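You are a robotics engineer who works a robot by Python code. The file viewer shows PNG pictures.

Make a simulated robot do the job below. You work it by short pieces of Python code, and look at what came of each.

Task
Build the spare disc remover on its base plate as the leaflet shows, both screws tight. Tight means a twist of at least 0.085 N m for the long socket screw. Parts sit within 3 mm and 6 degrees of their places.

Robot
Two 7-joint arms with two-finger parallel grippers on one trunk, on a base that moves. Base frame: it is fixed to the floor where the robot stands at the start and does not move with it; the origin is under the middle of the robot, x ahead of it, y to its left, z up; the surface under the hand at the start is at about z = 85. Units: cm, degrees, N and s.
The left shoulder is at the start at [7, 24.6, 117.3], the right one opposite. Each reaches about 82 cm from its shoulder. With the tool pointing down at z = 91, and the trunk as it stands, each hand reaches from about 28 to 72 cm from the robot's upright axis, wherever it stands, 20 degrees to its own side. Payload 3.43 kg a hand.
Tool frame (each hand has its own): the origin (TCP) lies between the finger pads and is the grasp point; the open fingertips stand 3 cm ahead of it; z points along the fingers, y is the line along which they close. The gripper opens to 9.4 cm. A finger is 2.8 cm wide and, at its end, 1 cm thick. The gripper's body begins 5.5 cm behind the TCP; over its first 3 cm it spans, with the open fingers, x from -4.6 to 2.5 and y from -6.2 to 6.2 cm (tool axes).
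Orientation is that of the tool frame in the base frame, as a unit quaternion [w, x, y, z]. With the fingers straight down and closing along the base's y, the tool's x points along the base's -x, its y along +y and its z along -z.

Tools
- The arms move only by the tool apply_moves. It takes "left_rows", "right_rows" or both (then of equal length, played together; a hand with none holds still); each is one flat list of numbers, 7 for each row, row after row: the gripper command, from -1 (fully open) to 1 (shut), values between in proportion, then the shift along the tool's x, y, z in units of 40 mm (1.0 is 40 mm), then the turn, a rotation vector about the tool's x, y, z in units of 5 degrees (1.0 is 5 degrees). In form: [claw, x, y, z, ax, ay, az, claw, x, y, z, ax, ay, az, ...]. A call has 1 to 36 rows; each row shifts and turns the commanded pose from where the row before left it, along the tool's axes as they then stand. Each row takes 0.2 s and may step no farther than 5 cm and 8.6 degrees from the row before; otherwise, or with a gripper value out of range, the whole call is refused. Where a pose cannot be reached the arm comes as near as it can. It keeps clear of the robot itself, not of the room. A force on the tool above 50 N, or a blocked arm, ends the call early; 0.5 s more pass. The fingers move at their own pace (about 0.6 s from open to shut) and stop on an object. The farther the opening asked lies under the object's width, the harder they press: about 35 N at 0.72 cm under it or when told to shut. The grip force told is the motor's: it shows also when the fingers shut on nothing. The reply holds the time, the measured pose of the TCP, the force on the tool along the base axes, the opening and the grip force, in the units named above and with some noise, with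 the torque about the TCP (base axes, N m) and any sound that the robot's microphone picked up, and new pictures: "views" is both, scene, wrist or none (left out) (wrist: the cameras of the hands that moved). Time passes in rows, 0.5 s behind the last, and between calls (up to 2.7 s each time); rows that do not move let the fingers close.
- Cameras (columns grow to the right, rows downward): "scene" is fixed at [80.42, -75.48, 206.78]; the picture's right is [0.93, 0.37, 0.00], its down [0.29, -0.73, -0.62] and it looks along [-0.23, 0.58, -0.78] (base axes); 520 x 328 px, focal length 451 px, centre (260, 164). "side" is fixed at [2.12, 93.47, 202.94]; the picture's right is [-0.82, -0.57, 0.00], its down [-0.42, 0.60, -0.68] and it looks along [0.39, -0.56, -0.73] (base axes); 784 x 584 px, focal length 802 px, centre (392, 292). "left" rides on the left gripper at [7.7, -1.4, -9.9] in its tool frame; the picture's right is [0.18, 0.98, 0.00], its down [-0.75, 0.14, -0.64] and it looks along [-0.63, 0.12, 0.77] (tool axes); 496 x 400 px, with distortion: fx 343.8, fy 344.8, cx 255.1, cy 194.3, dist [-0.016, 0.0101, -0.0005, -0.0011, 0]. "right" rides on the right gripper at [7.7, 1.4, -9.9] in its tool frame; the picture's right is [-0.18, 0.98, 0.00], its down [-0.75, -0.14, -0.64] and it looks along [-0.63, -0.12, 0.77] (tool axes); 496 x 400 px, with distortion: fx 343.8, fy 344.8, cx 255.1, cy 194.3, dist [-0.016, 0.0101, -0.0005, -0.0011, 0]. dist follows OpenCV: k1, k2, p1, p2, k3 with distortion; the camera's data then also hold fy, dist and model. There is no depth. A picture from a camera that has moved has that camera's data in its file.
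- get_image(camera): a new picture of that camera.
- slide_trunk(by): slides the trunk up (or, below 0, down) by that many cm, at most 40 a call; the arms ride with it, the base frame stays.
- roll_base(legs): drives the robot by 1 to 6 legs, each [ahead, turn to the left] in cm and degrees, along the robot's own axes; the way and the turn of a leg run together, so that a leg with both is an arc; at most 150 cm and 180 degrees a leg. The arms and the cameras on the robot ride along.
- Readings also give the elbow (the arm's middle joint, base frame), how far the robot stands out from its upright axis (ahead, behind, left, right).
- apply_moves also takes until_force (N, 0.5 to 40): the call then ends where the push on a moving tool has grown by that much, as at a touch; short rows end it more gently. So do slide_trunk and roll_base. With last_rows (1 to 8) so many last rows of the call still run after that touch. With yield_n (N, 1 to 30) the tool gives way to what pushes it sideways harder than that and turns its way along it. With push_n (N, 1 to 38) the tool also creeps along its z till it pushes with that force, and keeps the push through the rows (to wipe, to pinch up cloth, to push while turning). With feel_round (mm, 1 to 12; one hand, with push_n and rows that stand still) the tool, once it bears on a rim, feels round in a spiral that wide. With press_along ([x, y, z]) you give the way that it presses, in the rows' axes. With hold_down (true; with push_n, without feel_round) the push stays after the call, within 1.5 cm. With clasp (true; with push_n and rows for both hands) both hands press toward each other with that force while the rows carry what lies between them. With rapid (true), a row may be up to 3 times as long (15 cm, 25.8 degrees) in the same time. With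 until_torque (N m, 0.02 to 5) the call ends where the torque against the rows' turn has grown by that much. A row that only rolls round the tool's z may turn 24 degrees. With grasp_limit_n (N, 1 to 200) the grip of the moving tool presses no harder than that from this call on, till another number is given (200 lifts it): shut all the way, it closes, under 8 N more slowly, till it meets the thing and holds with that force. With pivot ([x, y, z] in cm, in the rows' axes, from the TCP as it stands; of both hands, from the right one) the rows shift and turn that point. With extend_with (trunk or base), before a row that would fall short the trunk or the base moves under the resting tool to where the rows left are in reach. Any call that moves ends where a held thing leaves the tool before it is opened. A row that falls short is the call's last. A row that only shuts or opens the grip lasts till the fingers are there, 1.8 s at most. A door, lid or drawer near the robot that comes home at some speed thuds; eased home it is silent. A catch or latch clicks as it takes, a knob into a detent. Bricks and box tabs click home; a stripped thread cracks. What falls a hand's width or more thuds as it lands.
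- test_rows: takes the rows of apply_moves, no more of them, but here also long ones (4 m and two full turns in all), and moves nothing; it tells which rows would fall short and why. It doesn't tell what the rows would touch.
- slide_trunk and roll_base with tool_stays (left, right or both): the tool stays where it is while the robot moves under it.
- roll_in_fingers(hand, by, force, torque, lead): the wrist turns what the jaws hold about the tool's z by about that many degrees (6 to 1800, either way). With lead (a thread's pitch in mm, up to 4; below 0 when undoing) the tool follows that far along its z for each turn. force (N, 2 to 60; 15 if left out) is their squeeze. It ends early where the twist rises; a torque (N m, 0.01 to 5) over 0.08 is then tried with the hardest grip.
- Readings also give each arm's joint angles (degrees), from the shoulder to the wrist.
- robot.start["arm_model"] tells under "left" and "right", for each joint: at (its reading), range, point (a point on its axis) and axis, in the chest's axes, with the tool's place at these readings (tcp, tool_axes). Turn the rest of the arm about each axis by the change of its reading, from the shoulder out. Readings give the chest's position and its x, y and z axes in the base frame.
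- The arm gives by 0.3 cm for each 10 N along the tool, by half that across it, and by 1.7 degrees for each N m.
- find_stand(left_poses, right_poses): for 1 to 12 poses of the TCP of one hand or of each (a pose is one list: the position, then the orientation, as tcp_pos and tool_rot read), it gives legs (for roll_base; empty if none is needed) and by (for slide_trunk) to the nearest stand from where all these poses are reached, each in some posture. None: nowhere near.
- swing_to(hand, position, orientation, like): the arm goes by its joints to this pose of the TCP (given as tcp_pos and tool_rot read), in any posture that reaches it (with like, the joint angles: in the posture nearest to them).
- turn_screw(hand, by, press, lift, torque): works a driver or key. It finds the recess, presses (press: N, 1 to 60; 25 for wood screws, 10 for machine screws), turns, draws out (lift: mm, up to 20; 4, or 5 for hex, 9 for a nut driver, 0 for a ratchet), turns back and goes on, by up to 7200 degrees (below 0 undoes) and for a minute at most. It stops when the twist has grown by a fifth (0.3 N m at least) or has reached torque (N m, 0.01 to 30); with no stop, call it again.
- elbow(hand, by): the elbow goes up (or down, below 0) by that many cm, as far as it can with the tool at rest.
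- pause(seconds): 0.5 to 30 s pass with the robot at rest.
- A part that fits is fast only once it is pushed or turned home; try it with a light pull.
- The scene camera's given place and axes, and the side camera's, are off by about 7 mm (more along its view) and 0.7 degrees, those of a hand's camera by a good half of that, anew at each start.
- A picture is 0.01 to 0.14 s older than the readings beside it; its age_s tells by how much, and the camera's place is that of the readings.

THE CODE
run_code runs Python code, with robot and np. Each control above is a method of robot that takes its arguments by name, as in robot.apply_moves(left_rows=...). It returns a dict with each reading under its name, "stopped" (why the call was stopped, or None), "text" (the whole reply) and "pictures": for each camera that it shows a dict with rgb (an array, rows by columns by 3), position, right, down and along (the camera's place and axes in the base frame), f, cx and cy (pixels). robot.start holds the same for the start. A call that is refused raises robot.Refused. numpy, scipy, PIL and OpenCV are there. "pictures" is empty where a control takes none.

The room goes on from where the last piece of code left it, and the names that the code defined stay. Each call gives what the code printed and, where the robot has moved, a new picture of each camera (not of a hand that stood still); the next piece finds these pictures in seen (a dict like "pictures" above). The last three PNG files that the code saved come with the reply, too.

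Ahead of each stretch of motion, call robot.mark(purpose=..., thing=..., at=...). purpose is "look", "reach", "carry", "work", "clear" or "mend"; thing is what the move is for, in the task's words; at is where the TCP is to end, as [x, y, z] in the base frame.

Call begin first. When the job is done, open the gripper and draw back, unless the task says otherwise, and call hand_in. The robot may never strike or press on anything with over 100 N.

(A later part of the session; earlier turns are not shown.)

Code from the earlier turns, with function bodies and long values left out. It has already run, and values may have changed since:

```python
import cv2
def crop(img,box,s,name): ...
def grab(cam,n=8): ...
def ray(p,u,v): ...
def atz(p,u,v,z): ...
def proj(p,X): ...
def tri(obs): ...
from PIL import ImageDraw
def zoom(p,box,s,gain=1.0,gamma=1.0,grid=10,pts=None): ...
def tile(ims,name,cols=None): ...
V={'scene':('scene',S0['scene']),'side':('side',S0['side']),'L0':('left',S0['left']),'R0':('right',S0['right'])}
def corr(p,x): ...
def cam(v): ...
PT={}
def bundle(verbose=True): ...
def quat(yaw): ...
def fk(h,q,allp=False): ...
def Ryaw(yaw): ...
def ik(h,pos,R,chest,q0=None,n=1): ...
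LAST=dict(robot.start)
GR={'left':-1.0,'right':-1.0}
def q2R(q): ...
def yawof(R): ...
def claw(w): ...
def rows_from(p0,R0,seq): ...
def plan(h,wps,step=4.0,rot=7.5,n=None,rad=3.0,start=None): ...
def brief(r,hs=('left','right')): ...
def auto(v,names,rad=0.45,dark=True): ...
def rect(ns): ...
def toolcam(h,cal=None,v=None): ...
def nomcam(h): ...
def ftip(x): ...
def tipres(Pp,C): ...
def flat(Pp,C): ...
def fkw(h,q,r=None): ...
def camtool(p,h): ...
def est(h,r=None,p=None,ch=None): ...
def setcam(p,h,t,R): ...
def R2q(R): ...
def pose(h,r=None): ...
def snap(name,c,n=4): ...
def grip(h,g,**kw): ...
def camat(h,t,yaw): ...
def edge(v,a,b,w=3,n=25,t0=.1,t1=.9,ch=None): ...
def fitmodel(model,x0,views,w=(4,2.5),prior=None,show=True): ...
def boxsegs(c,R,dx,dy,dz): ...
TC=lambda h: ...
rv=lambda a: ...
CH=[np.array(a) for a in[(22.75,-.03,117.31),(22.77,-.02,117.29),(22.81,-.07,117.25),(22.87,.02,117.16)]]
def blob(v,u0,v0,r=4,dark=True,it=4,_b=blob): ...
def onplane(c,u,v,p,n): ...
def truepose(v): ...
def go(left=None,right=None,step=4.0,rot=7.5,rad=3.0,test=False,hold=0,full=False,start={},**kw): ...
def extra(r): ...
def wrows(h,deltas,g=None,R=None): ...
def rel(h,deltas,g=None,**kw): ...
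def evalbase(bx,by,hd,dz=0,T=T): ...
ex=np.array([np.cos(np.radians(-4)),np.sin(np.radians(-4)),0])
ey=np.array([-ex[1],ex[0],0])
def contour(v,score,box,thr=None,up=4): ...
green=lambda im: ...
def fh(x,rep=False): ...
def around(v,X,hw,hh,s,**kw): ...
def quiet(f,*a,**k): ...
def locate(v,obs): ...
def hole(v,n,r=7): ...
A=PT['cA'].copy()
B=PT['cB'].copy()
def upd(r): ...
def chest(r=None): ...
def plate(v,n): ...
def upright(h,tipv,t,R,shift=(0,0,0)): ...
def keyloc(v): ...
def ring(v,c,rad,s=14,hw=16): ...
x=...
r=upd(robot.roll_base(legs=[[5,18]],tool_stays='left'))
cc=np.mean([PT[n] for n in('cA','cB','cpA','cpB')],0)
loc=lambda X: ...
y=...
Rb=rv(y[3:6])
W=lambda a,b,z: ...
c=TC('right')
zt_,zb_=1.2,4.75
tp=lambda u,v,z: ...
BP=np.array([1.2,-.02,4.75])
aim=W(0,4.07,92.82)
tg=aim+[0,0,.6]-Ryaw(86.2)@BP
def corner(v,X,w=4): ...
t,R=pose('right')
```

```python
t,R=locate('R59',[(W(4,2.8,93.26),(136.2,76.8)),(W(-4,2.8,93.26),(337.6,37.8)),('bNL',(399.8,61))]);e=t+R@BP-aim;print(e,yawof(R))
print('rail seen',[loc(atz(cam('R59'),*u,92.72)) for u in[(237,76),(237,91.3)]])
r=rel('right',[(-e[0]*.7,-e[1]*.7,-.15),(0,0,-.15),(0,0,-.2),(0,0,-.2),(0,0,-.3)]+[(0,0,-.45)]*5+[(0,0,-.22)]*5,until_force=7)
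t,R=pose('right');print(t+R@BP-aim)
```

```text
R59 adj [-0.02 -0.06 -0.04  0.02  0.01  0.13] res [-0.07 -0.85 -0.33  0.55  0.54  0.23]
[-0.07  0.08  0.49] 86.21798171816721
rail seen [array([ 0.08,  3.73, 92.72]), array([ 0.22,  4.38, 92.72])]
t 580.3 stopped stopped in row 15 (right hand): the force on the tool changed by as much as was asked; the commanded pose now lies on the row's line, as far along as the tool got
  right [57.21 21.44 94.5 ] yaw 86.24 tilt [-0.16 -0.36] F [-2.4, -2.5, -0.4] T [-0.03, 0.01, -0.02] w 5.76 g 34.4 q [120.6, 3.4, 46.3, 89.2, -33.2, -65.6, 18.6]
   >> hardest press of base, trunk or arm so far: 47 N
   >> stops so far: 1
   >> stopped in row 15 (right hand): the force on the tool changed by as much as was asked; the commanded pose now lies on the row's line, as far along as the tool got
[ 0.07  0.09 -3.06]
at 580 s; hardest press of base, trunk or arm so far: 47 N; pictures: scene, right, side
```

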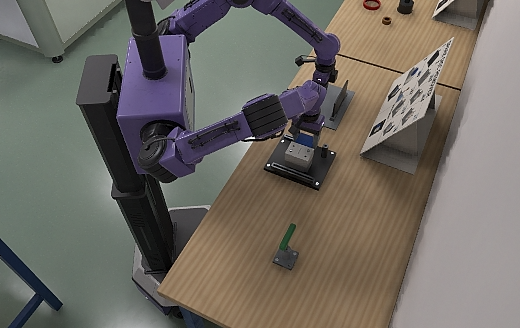

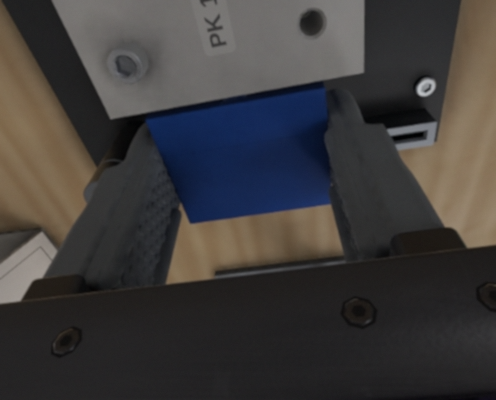

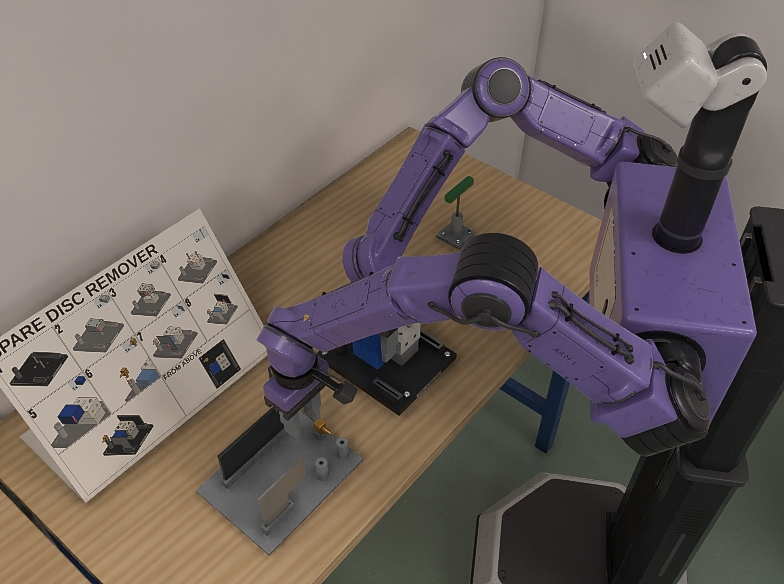

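```python
snap('R60','right')
robot.mark(purpose='clear',thing='blue pusher block of the disc remover',at=[55,0,106])
grip('right',claw(7.0))
t,R=pose('right')
go(right=[((t[0],t[1],100.5),86.2,None),((55,0,106),86.2,None)],step=3,rad=2)
snap('R61','right')
nz=PT['noz']
robot.mark(purpose='reach',thing='brass nozzle of the disc remover',at=[nz[0],nz[1],nz[2]+1.4])
r=upd(robot.roll_base(legs=[[0,-16]],tool_stays='left'));CH[:]=[np.array(r['chest position'])];brief(r);print(r['chest position'],r['robot x, y, heading'])
go(left=[((nz[0],nz[1]+.3,95),-4,None),((nz[0],nz[1],93.5),-4,None)],step=2,rad=1,hold=1)
snap('L62','left');snap('scene62','scene',6)
tile([zoom(V['L62'][1],(200,50,310,170),6,gamma=.7,pts=proj(cam('L62'),[nz])),zoom(V['R61'][1],(160,160,350,280),5,gamma=.7)],'a.png')
```

```text
R60 fk/cam/tcp dev [-0.03  0.02 -0.05 -0.06  0.02  0.13  0.12 -0.05 -0.03] chest [13.11, 0.15, 117.82]
t 580.8 stopped None
  right [57.28 21.48 94.51] yaw 86.14 tilt [-0.19 -0.29] F [0.1, 0.4, 0.4] T [0.01, 0.01, -0.01] w 6.95 g 0.2 q [120.5, 3.5, 46.3, 89.0, -33.2, -65.6, 18.6]
rows 11 t 583.6 stopped None
  right [ 54.76  -0.13 105.98] yaw 86.22 tilt [0.13 0.35] F [-0.4, -0.3, -0.2] T [-0.01, -0.01, 0.02] w 6.95 g 0.0 q [157.1, 43.8, 34.0, 131.2, -33.4, -77.0, 18.2]
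   >> hardest press of base, trunk or arm so far: 47 N
   >> stops so far: 1
R61 fk/cam/tcp dev [ 0.04 -0.03 -0.03 -0.16  0.12  0.11  0.08 -0.06 -0.06] chest [13.16, 0.19, 117.96]
t 586.8 stopped None
  left [55.92 42.35 96.86] yaw -3.90 tilt [0.13 0.  ] F [0.4, 0.3, -0.2] T [0.02, 0.03, -0.02] w 3.33 g 0.2 q [144.8, 9.7, -8.7, 103.4, 8.0, -46.9, -11.1]
  right [ 52.95 -11.88 105.99] yaw 69.54 tilt [0.   0.18] F [-0.1, -0.7, -0.6] T [0.0, -0.01, -0.01] w 6.95 g 0.0 q [157.4, 43.3, 33.5, 131.1, -32.9, -76.7, 18.1]
[13.14, 0.2, 117.96] [12.94, 0.2, 10.1]
rows 5 t 588.3 stopped None
  left [55.77 38.46 93.77] yaw -3.80 tilt [0.12 0.02] F [0.3, 0.4, 0.1] T [0.03, -0.01, 0.03] w 3.33 g 0.0 q [141.6, 6.1, -5.3, 106.4, 7.9, -40.3, -9.3]
   >> hardest press of base, trunk or arm so far: 47 N
   >> stops so far: 1
L62 fk/cam/tcp dev [ 0.02 -0.03  0.1   0.01  0.01 -0.15 -0.04  0.04 -0.04] chest [13.16, 0.18, 117.96]
at 588 s; hardest press of base, trunk or arm so far: 47 N; pictures: scene, right, left, side, a.png
```

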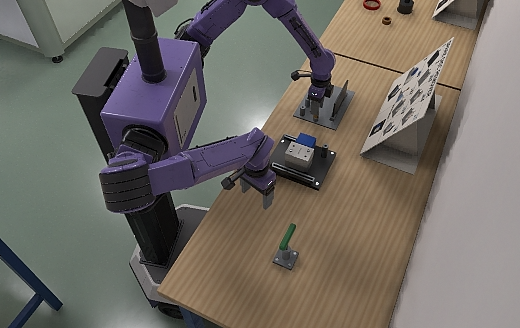

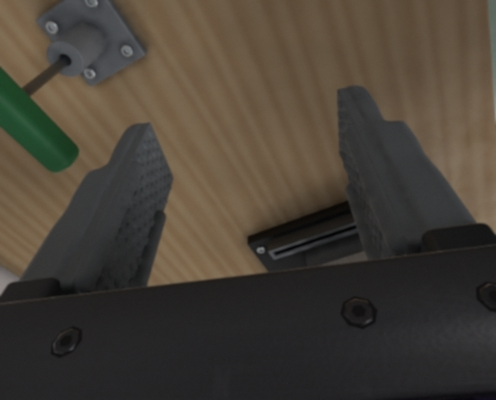

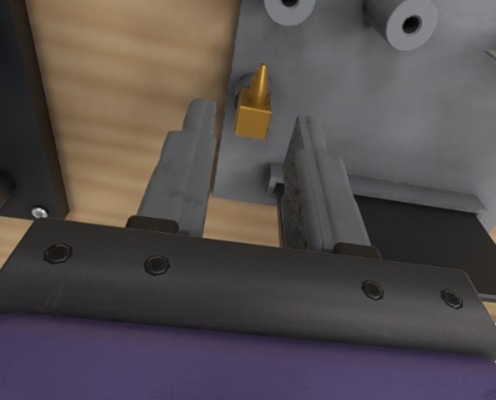

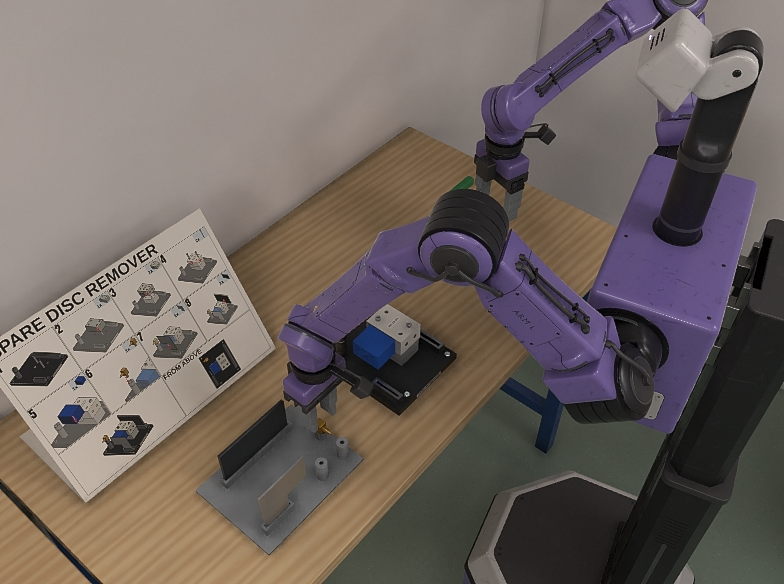

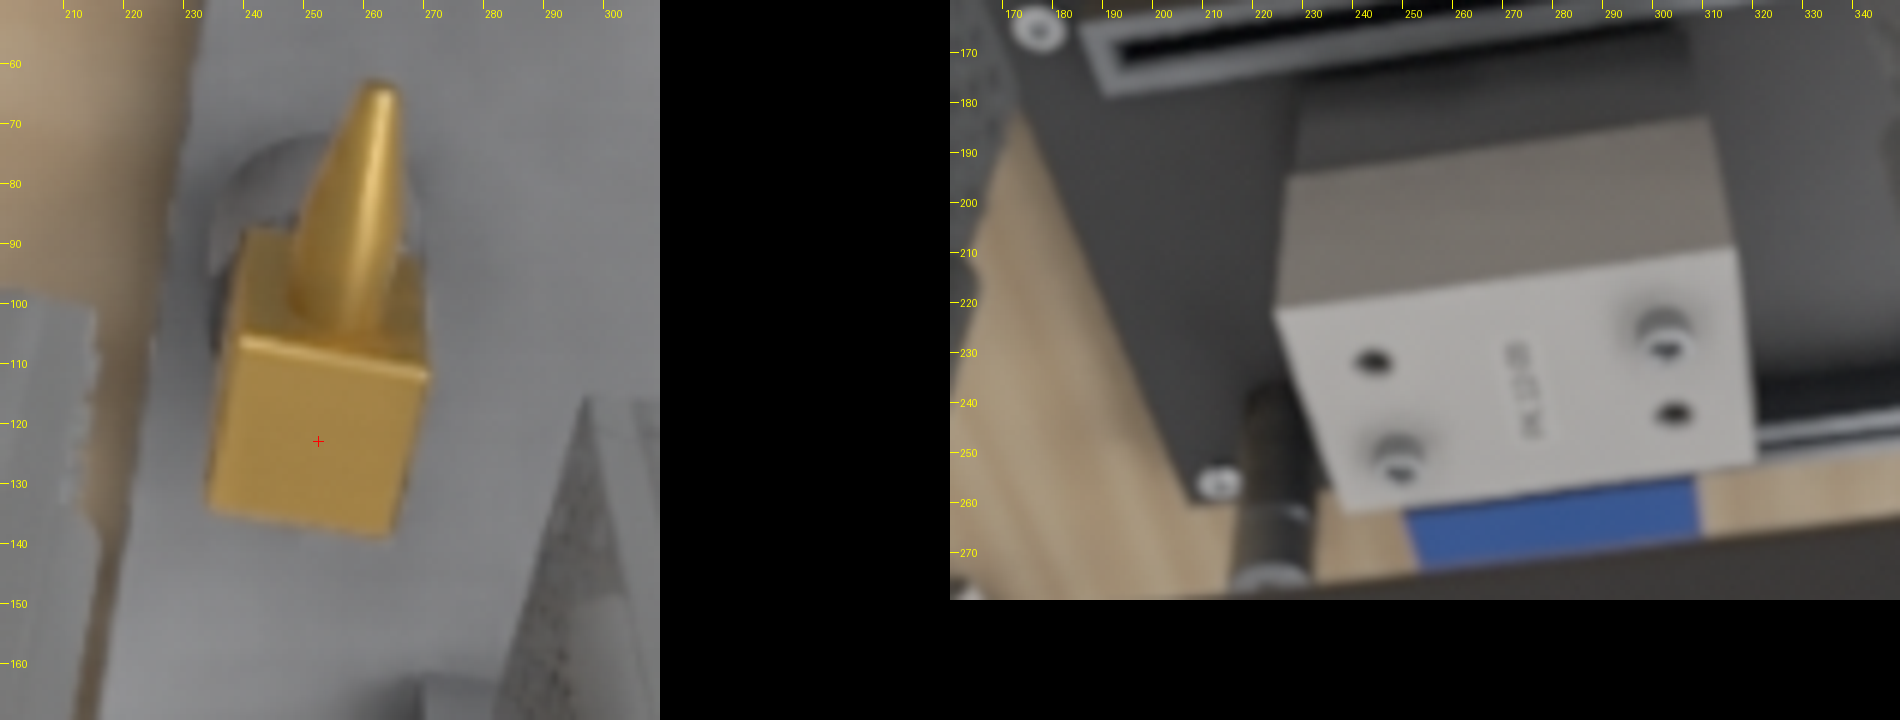

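```python
n2=atz(cam('L62'),251.9,122.8,nz[2]);print(n2)
go(left=[((n2[0],n2[1],93),-4,None),((n2[0],n2[1],nz[2]+1.35),-4,claw(2.9))],step=1.2,rad=.4,until_force=6)
snap('L63','left');t,R=pose('left');e=R.T@(nz-t);print(e)
assert abs(e[1])<.35 and abs(e[0])<.35 and LAST['stopped'] is None
r=upd(robot.apply_moves(left_rows=[GR['left'],e[0]/6,e[1]/6,0,0,0,0, 1,0,0,0,0,0,0]));GR.update(left=1);brief(r,['left'])
assert 1.2<r['left_gripper_width']<1.8
po=PT['post']
robot.mark(purpose='carry',thing='brass nozzle of the disc remover',at=[po[0],po[1],95.3])
t,R=pose('left');snap('L64','left');Z0=t[2]
go(left=[((t[0],t[1],t[2]+4.5),-4,None),((t[0]+1.5,t[1]-3.5,99.3),-20,None),((po[0],po[1]+.3,99.8),-92,None),((po[0],po[1],98.5),-94,None)],step=2.5,rad=[1.5,2,.6],hold=1)
snap('L65','left');snap('side65','side',8);snap('scene65','scene',8)
t,R=pose('left');ax=[t+R@[0,0,z] for z in(3.4,4.4,5.4)]+[po]
tile([around('L65',ax,35,45,8,gamma=.6),around('side65',ax,20,24,15,gamma=.7),around('scene65',ax,12,16,22,gamma=.7)],'b.png')
```

```text
[55.83 38.5  89.45]
rows 5 t 590.1 stopped None
  left [55.98 38.55 90.59] yaw -4.36 tilt [ 0.04 -0.01] F [1.2, -0.3, -0.1] T [0.01, -0.01, -0.04] w 3.09 g 0.0 q [136.3, 6.6, -4.9, 104.6, 6.7, -36.3, -10.9]
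   >> hardest press of base, trunk or arm so far: 47 N
   >> stops so far: 1
L63 fk/cam/tcp dev [-0.02 -0.01  0.03  0.08  0.01 -0.04 -0.04 -0.   -0.03] chest [13.17, 0.18, 117.96]
[ 0.13 -0.03  1.14]
t 590.7 stopped None
  left [55.88 38.46 90.64] yaw -4.38 tilt [0.03 0.04] F [0.5, -0.1, -0.3] T [0.03, -0.01, -0.01] w 1.46 g 35.8 q [136.5, 6.5, -4.9, 104.9, 6.7, -36.2, -10.9]
L64 fk/cam/tcp dev [-0.02  0.02  0.04 -0.02 -0.07 -0.04  0.06  0.03 -0.03] chest [13.16, 0.18, 117.96]
rows 16 t 594.5 stopped None
  left [63.74 22.63 98.38] yaw -93.62 tilt [-0.13 -0.3 ] F [-0.6, -0.1, -0.2] T [-0.01, 0.02, -0.03] w 1.46 g 34.8 q [134.8, 6.5, 24.1, 91.0, -11.3, -59.8, -56.3]
   >> hardest press of base, trunk or arm so far: 47 N
   >> stops so far: 1
L65 fk/cam/tcp dev [-0.03 -0.07  0.06  0.06  0.05 -0.11  0.01  0.09 -0.01] chest [13.14, 0.18, 117.96]
at 595 s; hardest press of base, trunk or arm so far: 47 N; pictures: scene, left, side, b.png
```

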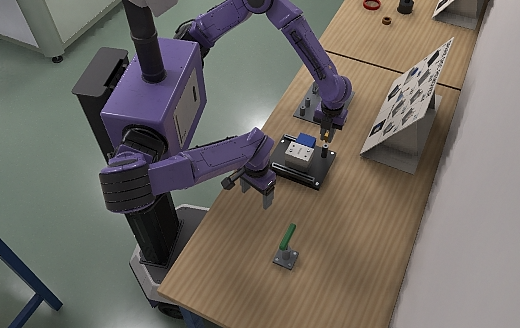

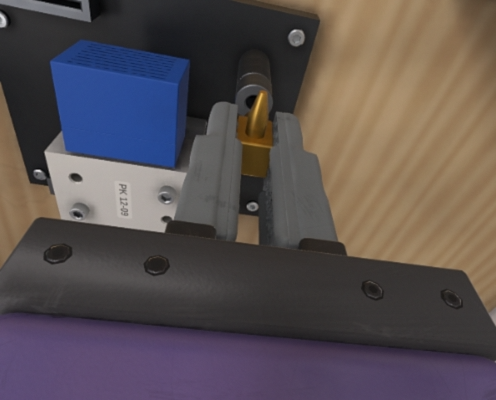

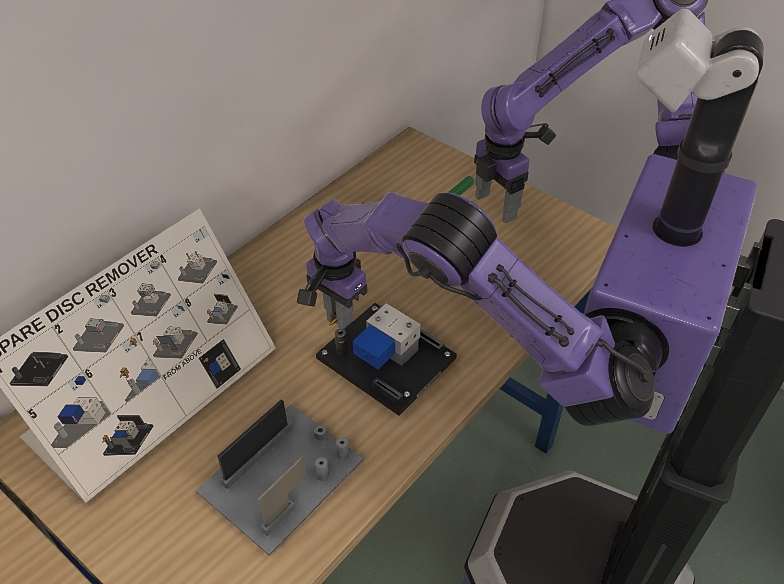

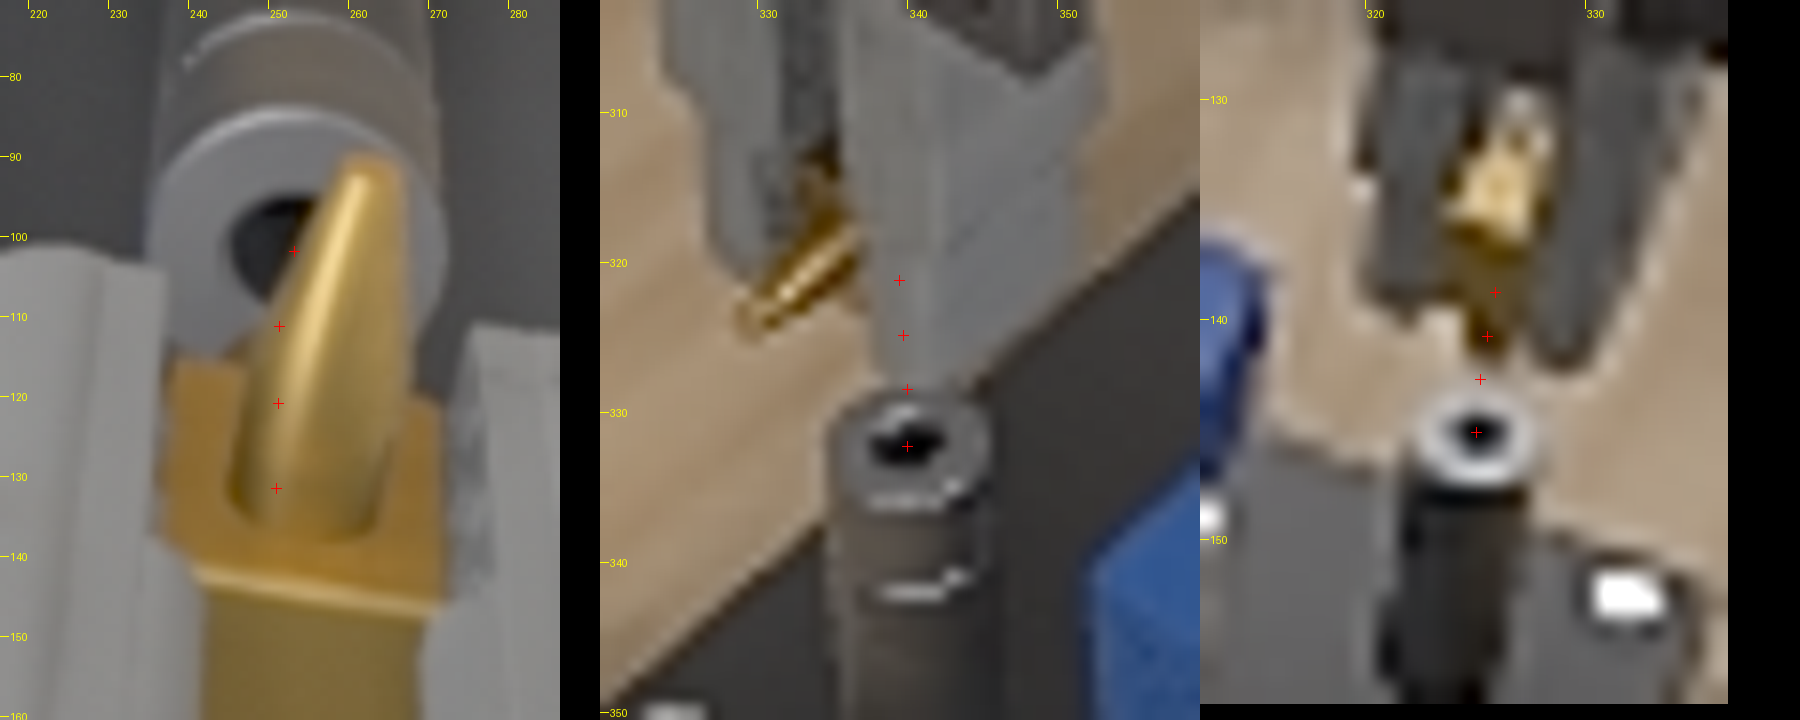

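```python
c=TC('left')
print([tp(u,v,1.2) for u,v in[(240.5,141.8),(271.5,146.6)]],edge('L65',(244,173.5),(266,176.5),w=5,n=5).mean(0),tp(*edge('L65',(244,173.5),(266,176.5),w=5,n=5).mean(0),1.2))
print([[tp(u,v,z) for u,v in[(238,115),(272,121)]] for z in(3.1,3.3,3.5)])
t,R=locate('L65',[('post',(253.4,102)),('bFL',blob('L65',296,37,11,False)),('cpA',hole('L65','cpA',9))])
xn=(tp(256,144.2,1.2)[0]+tp(*edge('L65',(244,173.5),(266,176.5),w=5,n=5).mean(0),1.2)[0])/2
NT=np.array([xn,0,4.6]);print(NT,t+R@NT-po)
tg=po+[0,0,.4]-Ryaw(-94)@NT
go(left=[(tg,-94,None)],step=.8,start={'left':(t,R)},hold=1)
snap('L66','left');snap('scene66','scene',8)
t,R=locate('L66',[('bFL',blob('L66',*proj(cam('L66'),PT['bFL'])[0],11,False)),('cpA',hole('L66','cpA',9))]);e=t+R@NT-po;print(e,yawof(R))
def ringim(v,c,rad,s=8,hw=30):
    cm=cam(v);u=proj(cm,c)[0].round().astype(int);box=(u[0]-hw,u[1]-hw,u[0]+hw,u[1]+hw)
    im=zoom(V[v][1],box,s,gamma=.6);d=ImageDraw.Draw(im)
    for p in proj(cm,[c+rad*np.array([np.cos(k),np.sin(k),0]) for k in np.linspace(0,6.28,37)]):
        x_,y_=(p-box[:2]+.5)*s;d.ellipse([x_-1.5,y_-1.5,x_+1.5,y_+1.5],fill=(255,0,0))
    return im
tile([ringim('L65',po,.95),ringim('L66',po,.95),around('scene66',[t+R@NT,po],12,12,20,gamma=.7)],'a.png')
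```

```text
[array([ 0.73, -0.53,  1.2 ]), array([0.74, 0.71, 1.2 ])] [254.84 176.15] [-0.82  0.33  1.2 ]
[[array([ 0.86, -0.72,  3.1 ]), array([0.85, 0.77, 3.1 ])], [array([ 0.76, -0.72,  3.3 ]), array([0.75, 0.8 , 3.3 ])], [array([ 0.65, -0.71,  3.5 ]), array([0.65, 0.83, 3.5 ])]]
L65 adj [ 0.01 -0.01  0.05 -0.01  0.03 -0.02] res [-0.31 -0.29  0.08  0.17  0.27  0.14]
[-0.04  0.    4.6 ] [-0.07 -0.03  1.9 ]
rows 4 t 595.8 stopped None
  left [63.97 22.72 96.87] yaw -94.14 tilt [0.03 0.35] F [0.8, 0.1, 0.0] T [-0.01, -0.01, -0.02] w 1.46 g 34.9 q [132.9, 5.6, 23.5, 90.4, -12.7, -57.9, -56.8]
   >> hardest press of base, trunk or arm so far: 47 N
   >> stops so far: 1
L66 fk/cam/tcp dev [-0.05 -0.04 -0.    0.06  0.04 -0.07  0.03  0.04  0.08] chest [13.17, 0.17, 117.96]
L66 adj [-0.02 -0.    0.04 -0.01 -0.01  0.03] res [-0.06  0.22  0.02 -0.22]
[0.13 0.12 0.4 ] -94.16540656017843
at 596 s; hardest press of base, trunk or arm so far: 47 N; pictures: scene, left, side, a.png
```

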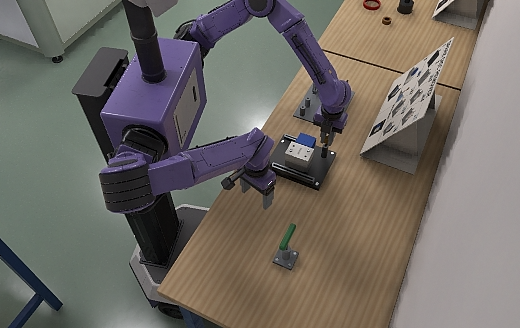

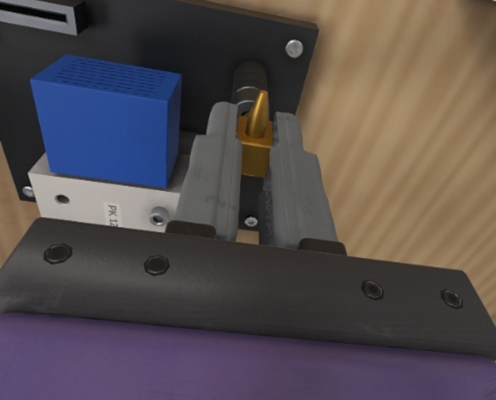

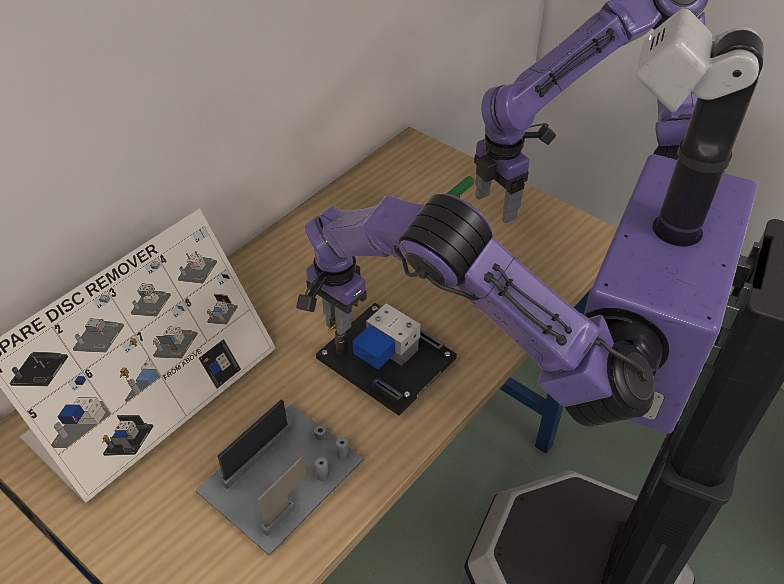

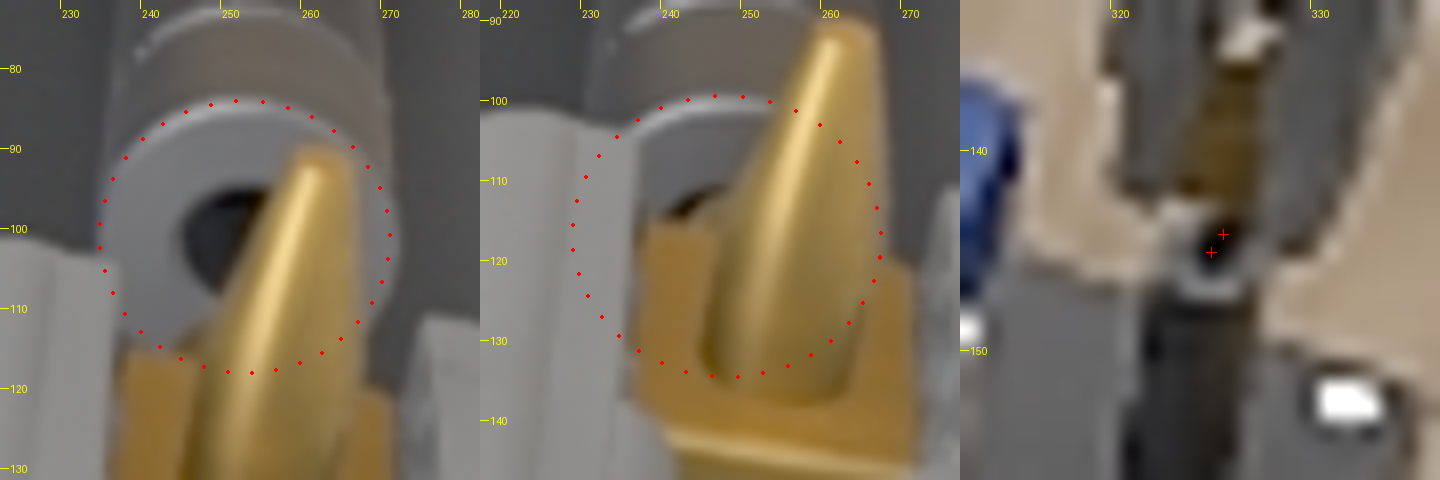

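```python
r=rel('left',[(-.1,-.09,-.06),(0,0,-.1)]+[(0,0,-.18)]*10,until_force=5)
snap('L67','left');t,R=pose('left');print(t+R@NT-po,'cube bottom over post',t[2]-3.3-po[2])
```

```text
t 598.1 stopped stopped in row 9 (left hand): the force on the tool changed by as much as was asked; the commanded pose now lies on the row's line, as far along as the tool got
  left [63.79 22.55 96.02] yaw -94.01 tilt [0.23 0.03] F [0.7, -2.5, -1.5] T [-0.08, -0.02, 0.01] w 1.46 g 34.8 q [132.3, 5.5, 23.3, 91.0, -13.3, -56.1, -57.0]
   >> hardest press of base, trunk or arm so far: 47 N
   >> stops so far: 1
   >> stopped in row 9 (left hand): the force on the tool changed by as much as was asked; the commanded pose now lies on the row's line, as far along as the tool got
L67 fk/cam/tcp dev [-0.06 -0.04  0.04 -0.01 -0.02 -0.15  0.12  0.1   0.07] chest [13.19, 0.15, 117.95]
[-0.01 -0.05 -0.41] cube bottom over post 0.8879777598700542
at 598 s; hardest press of base, trunk or arm so far: 47 N; pictures: scene, left, side
```

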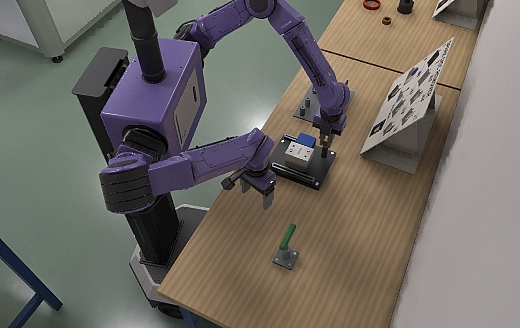

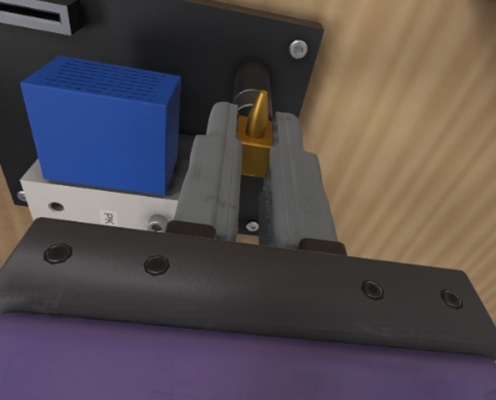

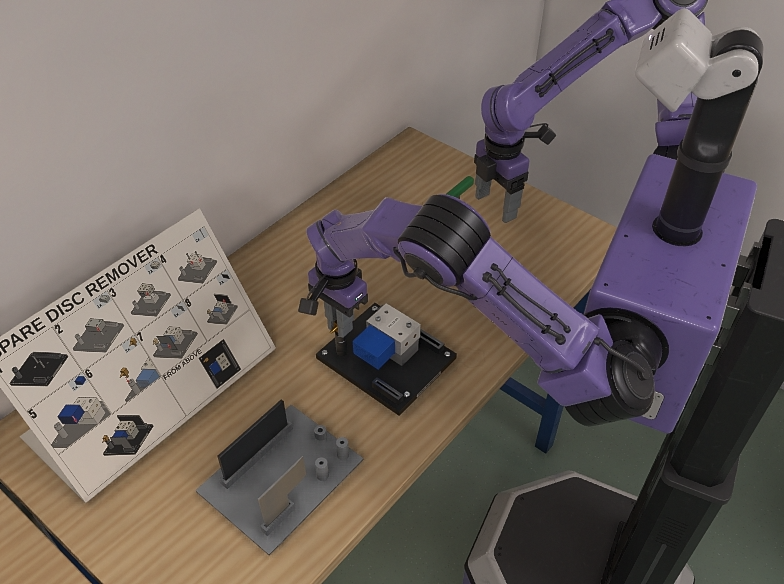

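```python
robot.mark(purpose='work',thing='brass nozzle of the disc remover',at=[po[0],po[1],95.13])
r=upd(robot.apply_moves(left_rows=[1,0,0,0,0,0,0]*6,push_n=24));brief(r,['left']);extra(r)
snap('L68','left');t,R=pose('left');print(t+R@NT-po,'cube bottom over post',t[2]-3.3-po[2])
for v in('L66','L68'): print(edge(v,(244,173.5),(266,176.5),w=6,n=5).mean(0))
```

```text
t 599.6 stopped None
  left [63.91 22.56 95.17] yaw -94.12 tilt [0.64 0.19] F [0.3, -1.3, 21.0] T [-0.09, 0.07, -0.01] w 1.46 g 35.3 q [130.9, 5.0, 23.0, 90.3, -14.1, -54.8, -57.3]
   >> left_mean force: [0.19, -1.82, 10.32]
   >> right_mean force: [0.02, 0.12, -0.21]
   >> heard: snap
   >> hardest press of base, trunk or arm so far: 47 N
   >> stops so far: 1
L68 fk/cam/tcp dev [ 0.13 -0.02  0.05 -0.1   0.01 -0.12 -0.15  0.02  0.03] chest [12.95, 0.08, 117.89]
[ 0.14 -0.03 -1.26] cube bottom over post 0.03577005800283928
[254.86 176.06]
[254.85 176.09]
at 600 s; hardest press of base, trunk or arm so far: 47 N; pictures: scene, left, side
```

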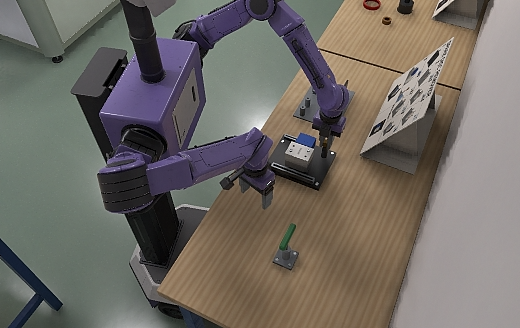

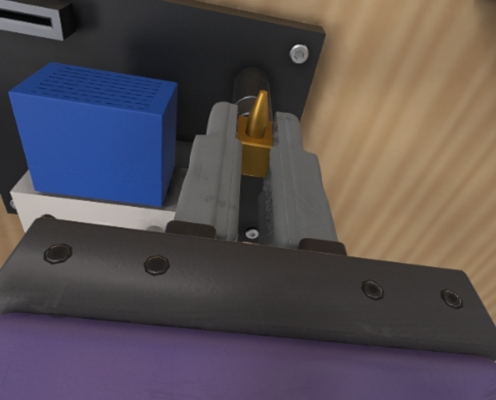

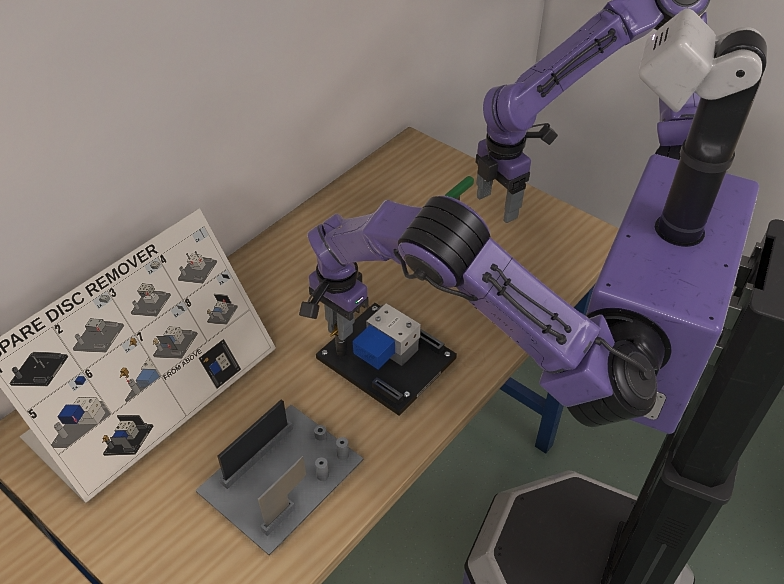

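```python
r=rel('left',[(0,0,.15),(0,0,0),(0,0,0)]);F=r['left_force'][2]
if F>-3:
    dz=min(.75,(F+4.5)*.03);r=rel('left',[(0,0,dz/2),(0,0,dz/2),(0,0,0),(0,0,0),(0,0,0)])
t,R=pose('left');print('cube bottom over post',t[2]-3.3-po[2],yawof(R))
sh=[tri([(cam('L0'),377.5,116.8),(cam('side'),302,455.8)]),tri([(cam('L0'),468,138.5),(cam('side'),257.8,498.3)])];print(sh)
tile([zoom(V['L33'][1],(365,0,496,90),6,gamma=.8),zoom(V['side65'][1],(250,450,315,540),6,gamma=.8)],'b.png')
```

```text
t 600.2 stopped None
  left [63.87 22.56 95.16] yaw -94.13 tilt [0.48 0.21] F [-0.7, -0.1, 17.6] T [-0.1, 0.12, 0.0] w 1.46 g 35.2 q [130.9, 5.0, 23.0, 90.3, -14.0, -55.0, -57.3]
   >> left_mean force: [-0.97, -0.81, 16.2]
   >> right_mean force: [-0.33, -0.16, 0.18]
   >> hardest press of base, trunk or arm so far: 47 N
   >> stops so far: 1
t 601.3 stopped None
  left [63.78 22.55 95.19] yaw -94.09 tilt [0.38 0.03] F [0.5, -3.7, 2.3] T [-0.15, 0.03, 0.02] w 1.46 g 35.5 q [131.3, 5.2, 23.0, 90.8, -13.9, -54.9, -57.3]
   >> left_mean force: [0.89, -3.51, 2.82]
   >> right_mean force: [-0.18, 0.01, 0.16]
   >> hardest press of base, trunk or arm so far: 47 N
   >> stops so far: 1
cube bottom over post 0.06147908381439038 -94.08561423781818
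[(array([51.45, 47.52, 95.  ]), [array([ 0.1, -0.3]), array([-0.1, -0.1])]), (array([52.01, 56.89, 95.04]), [array([-0.1,  0.3]), array([0.2, 0.1])])]
at 601 s; hardest press of base, trunk or arm so far: 47 N; pictures: scene, side, b.png
```

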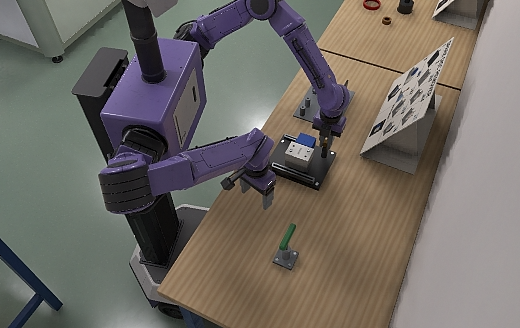

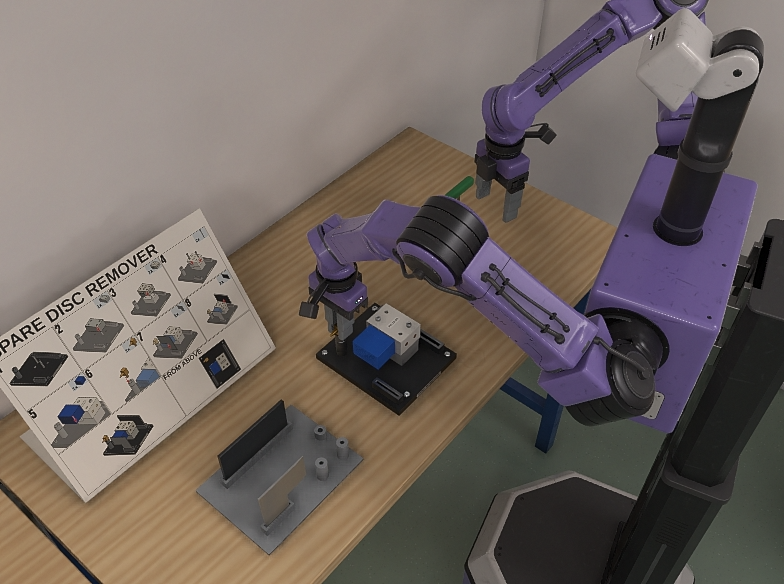

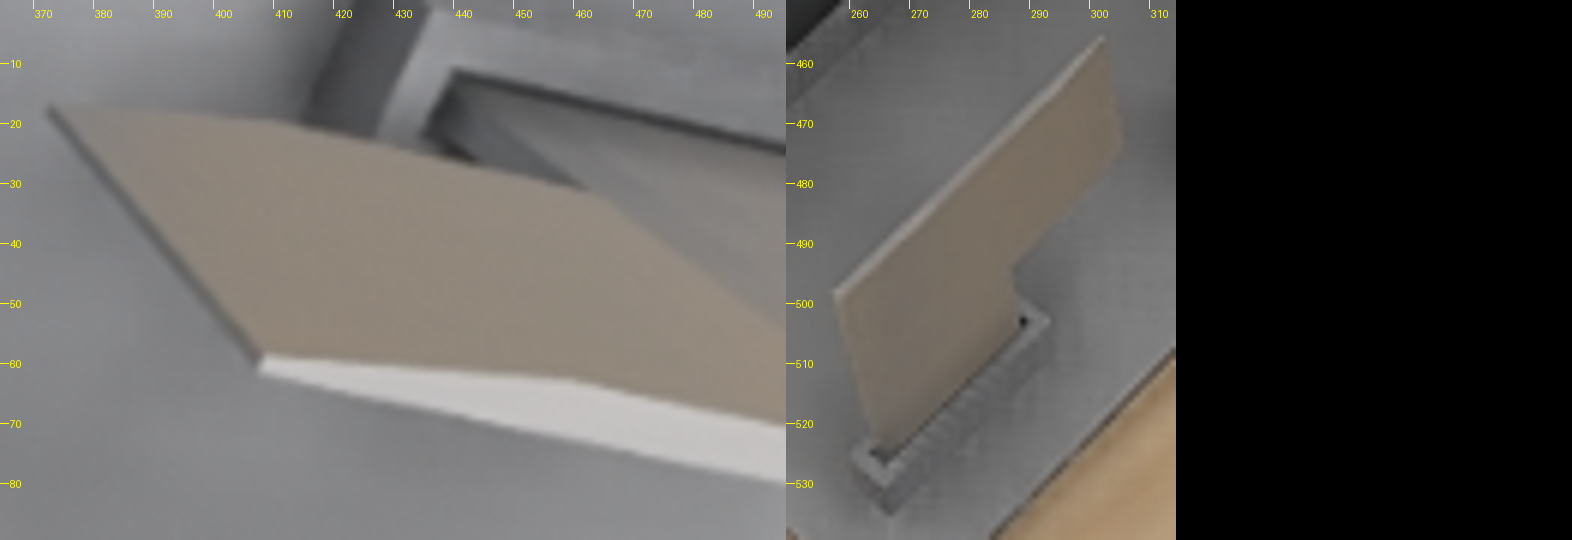

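```python
r=rel('left',[(0,-.04,.18),(0,0,.17),(0,0,0),(0,0,0),(0,0,0)])
t,R=pose('left');gap=t[2]-3.3-po[2];print('cube bottom over post',gap,yawof(R))
assert gap<.2 and r['left_mean force'][2]<-2
robot.mark(purpose='clear',thing='brass nozzle of the disc remover',at=[po[0],po[1],99.5])
g=claw(2.7)
r=upd(robot.apply_moves(left_rows=wrows('left',[(0,0,-.22),(0,0,0)])+[g,0,0,0,0,0,0]));GR['left']=g;brief(r,['left'])
a,b=sh[0][0],sh[1][0];SG=b+(a-b)/np.linalg.norm(a-b)*2.5;print(SG)
robot.mark(purpose='reach',thing='steel blade of the disc remover',at=[SG[0],SG[1],93.5])
t,R=pose('left')
go(left=[((t[0],t[1],99.8),-94,None),((SG[0]+.4,SG[1]-1.5,100.8),-94,None),((SG[0],SG[1],99.2),-94,None)],step=3.5,rad=[1.8,1],hold=1)
snap('L69','left');snap('side69','side',6);snap('scene69','scene',6)
tile([zoom(V['L69'][1],(190,30,320,250),4,gamma=.7,pts=proj(cam('L69'),[a,b])),around('side69',[po,po+[0,0,2.1],po+[0,0,1.3]+ey*2.9],25,25,12,gamma=.7),around('scene69',[po,po+[0,0,2.1],po+[0,0,1.3]+ey*2.9],15,15,20,gamma=.7)],'a.png')
```

```text
t 602.4 stopped None
  left [63.77 22.54 95.21] yaw -94.09 tilt [ 0.31 -0.05] F [1.7, -4.2, -4.5] T [-0.19, -0.07, -0.01] w 1.46 g 35.2 q [131.4, 5.3, 23.1, 90.9, -13.9, -54.9, -57.3]
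   >> left_mean force: [1.1, -4.45, -4.24]
   >> right_mean force: [0.18, -0.08, 0.14]
   >> hardest press of base, trunk or arm so far: 47 N
   >> stops so far: 1
cube bottom over post 0.08148523031439936 -94.09419612598309
t 603.3 stopped None
  left [63.79 22.71 95.12] yaw -94.11 tilt [0.13 0.28] F [0.2, -0.9, 0.4] T [0.01, 0.0, 0.02] w 2.68 g 0.1 q [131.3, 5.1, 22.9, 90.7, -13.9, -55.3, -57.2]
[51.86 54.39 95.03]
rows 13 t 606.5 stopped None
  left [51.84 54.38 99.22] yaw -94.10 tilt [-0.17  0.11] F [-0.5, 1.1, -0.2] T [-0.03, 0.01, -0.02] w 2.68 g 0.0 q [154.3, 43.8, -5.5, 96.5, -26.8, -65.6, -85.4]
   >> hardest press of base, trunk or arm so far: 47 N
   >> stops so far: 1
L69 fk/cam/tcp dev [-0.03 -0.05  0.02 -0.06  0.03 -0.07  0.12  0.08  0.03] chest [13.13, 0.16, 117.87]
at 607 s; hardest press of base, trunk or arm so far: 47 N; pictures: scene, left, side, a.png
```

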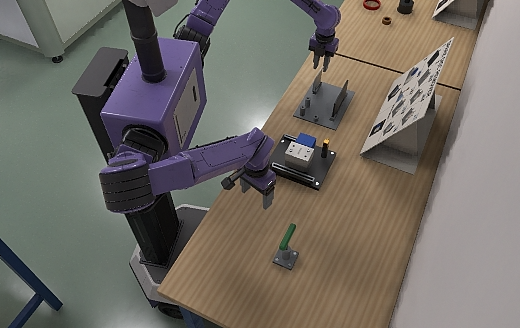

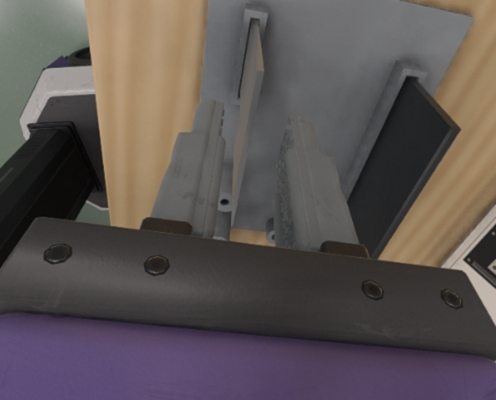

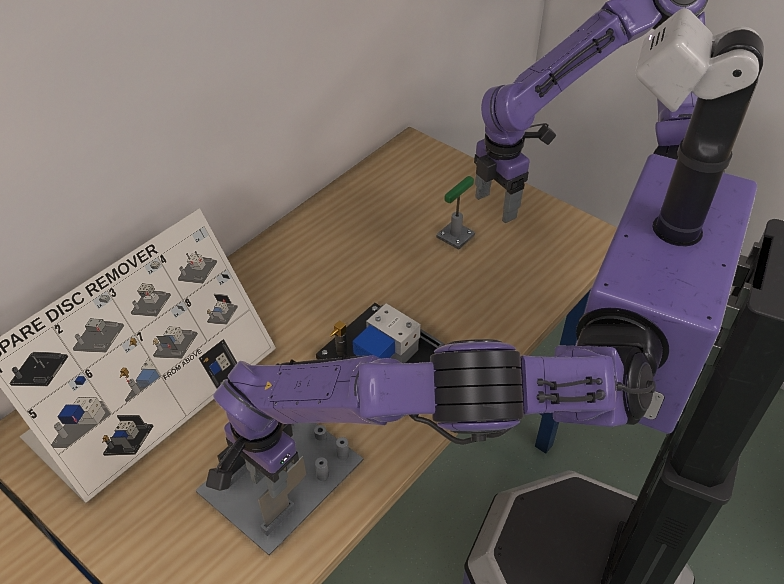

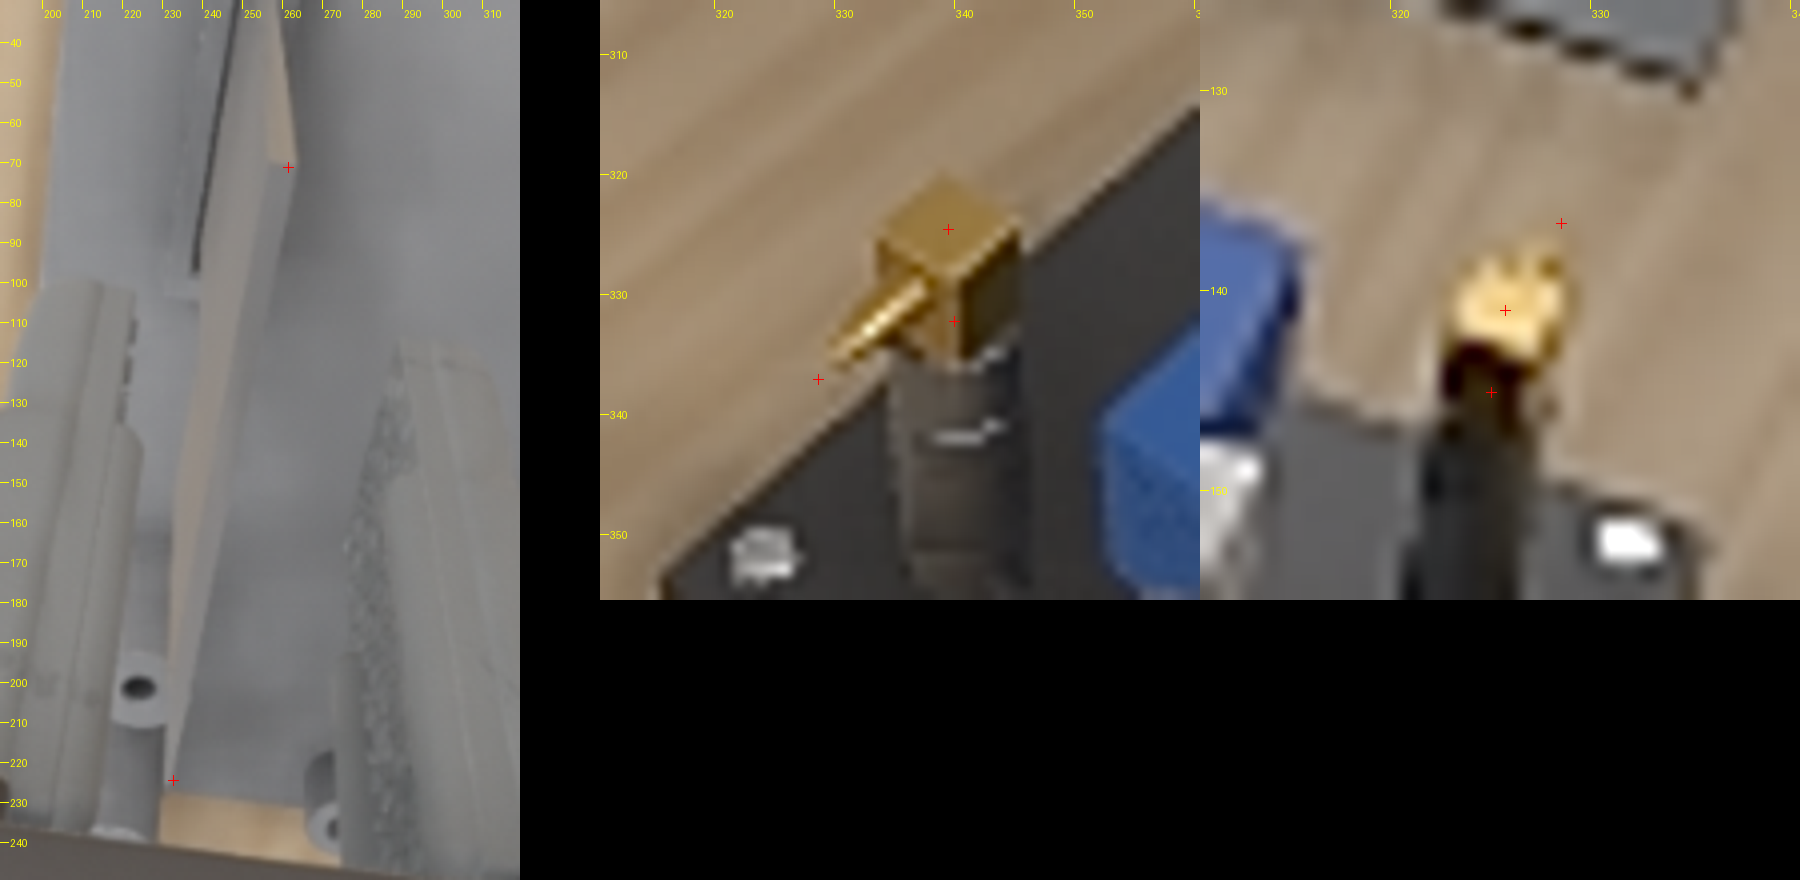

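```python
p1=atz(cam('L69'),260.3,70.3,95.03);p2=atz(cam('L69'),244.5,150,95.03);print(p1,p2)
tg=np.array([SG[0]-.04,SG[1],93.6])
go(left=[((tg[0],tg[1],98),-94,None),(tg,-94,claw(2.2))],step=1.5,rad=.4,until_force=6)
snap('L70','left');t,R=pose('left');e=R.T@(tg-t);print(e)
assert abs(e[1])<.35 and LAST['stopped'] is None
r=upd(robot.apply_moves(left_rows=[GR['left'],0,e[1]/6,0,0,0,0, 1,0,0,0,0,0,0]));GR.update(left=1);brief(r,['left'])
snap('L71','left')
SS=np.mean([PT[n] for n in('sFR','sFL','sNR','sNL')],0);print(SS)
tile([zoom(V[v][1],(190,20,320,250),3.5,gamma=.7) for v in('L70','L71')],'b.png')
```

```text
[51.95 56.92 95.03] [51.65 52.87 95.03]
rows 6 t 609.3 stopped None
  left [51.91 54.2  93.57] yaw -94.12 tilt [-0.12 -0.34] F [0.5, -0.1, -0.5] T [0.0, 0.01, 0.01] w 2.06 g 0.0 q [145.6, 45.3, -3.6, 95.6, -30.9, -57.5, -87.1]
   >> hardest press of base, trunk or arm so far: 47 N
   >> stops so far: 1
L70 fk/cam/tcp dev [-0.04 -0.04 -0.    0.    0.01  0.06  0.08  0.06 -0.06] chest [13.14, 0.18, 117.87]
[ 0.19 -0.11 -0.03]
t 609.9 stopped None
  left [51.63 54.27 93.54] yaw -94.13 tilt [-0.32 -0.33] F [-2.9, -0.8, 1.1] T [0.05, 0.17, 0.03] w 0.7 g 35.1 q [145.8, 45.3, -3.9, 95.8, -30.9, -57.7, -87.1]
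L71 fk/cam/tcp dev [ 0.02 -0.05  0.03 -0.04  0.08 -0.07 -0.    0.02  0.01] chest [13.12, 0.18, 117.85]
[51.44 25.25 87.86]
at 610 s; hardest press of base, trunk or arm so far: 47 N; pictures: scene, left, side, b.png
```

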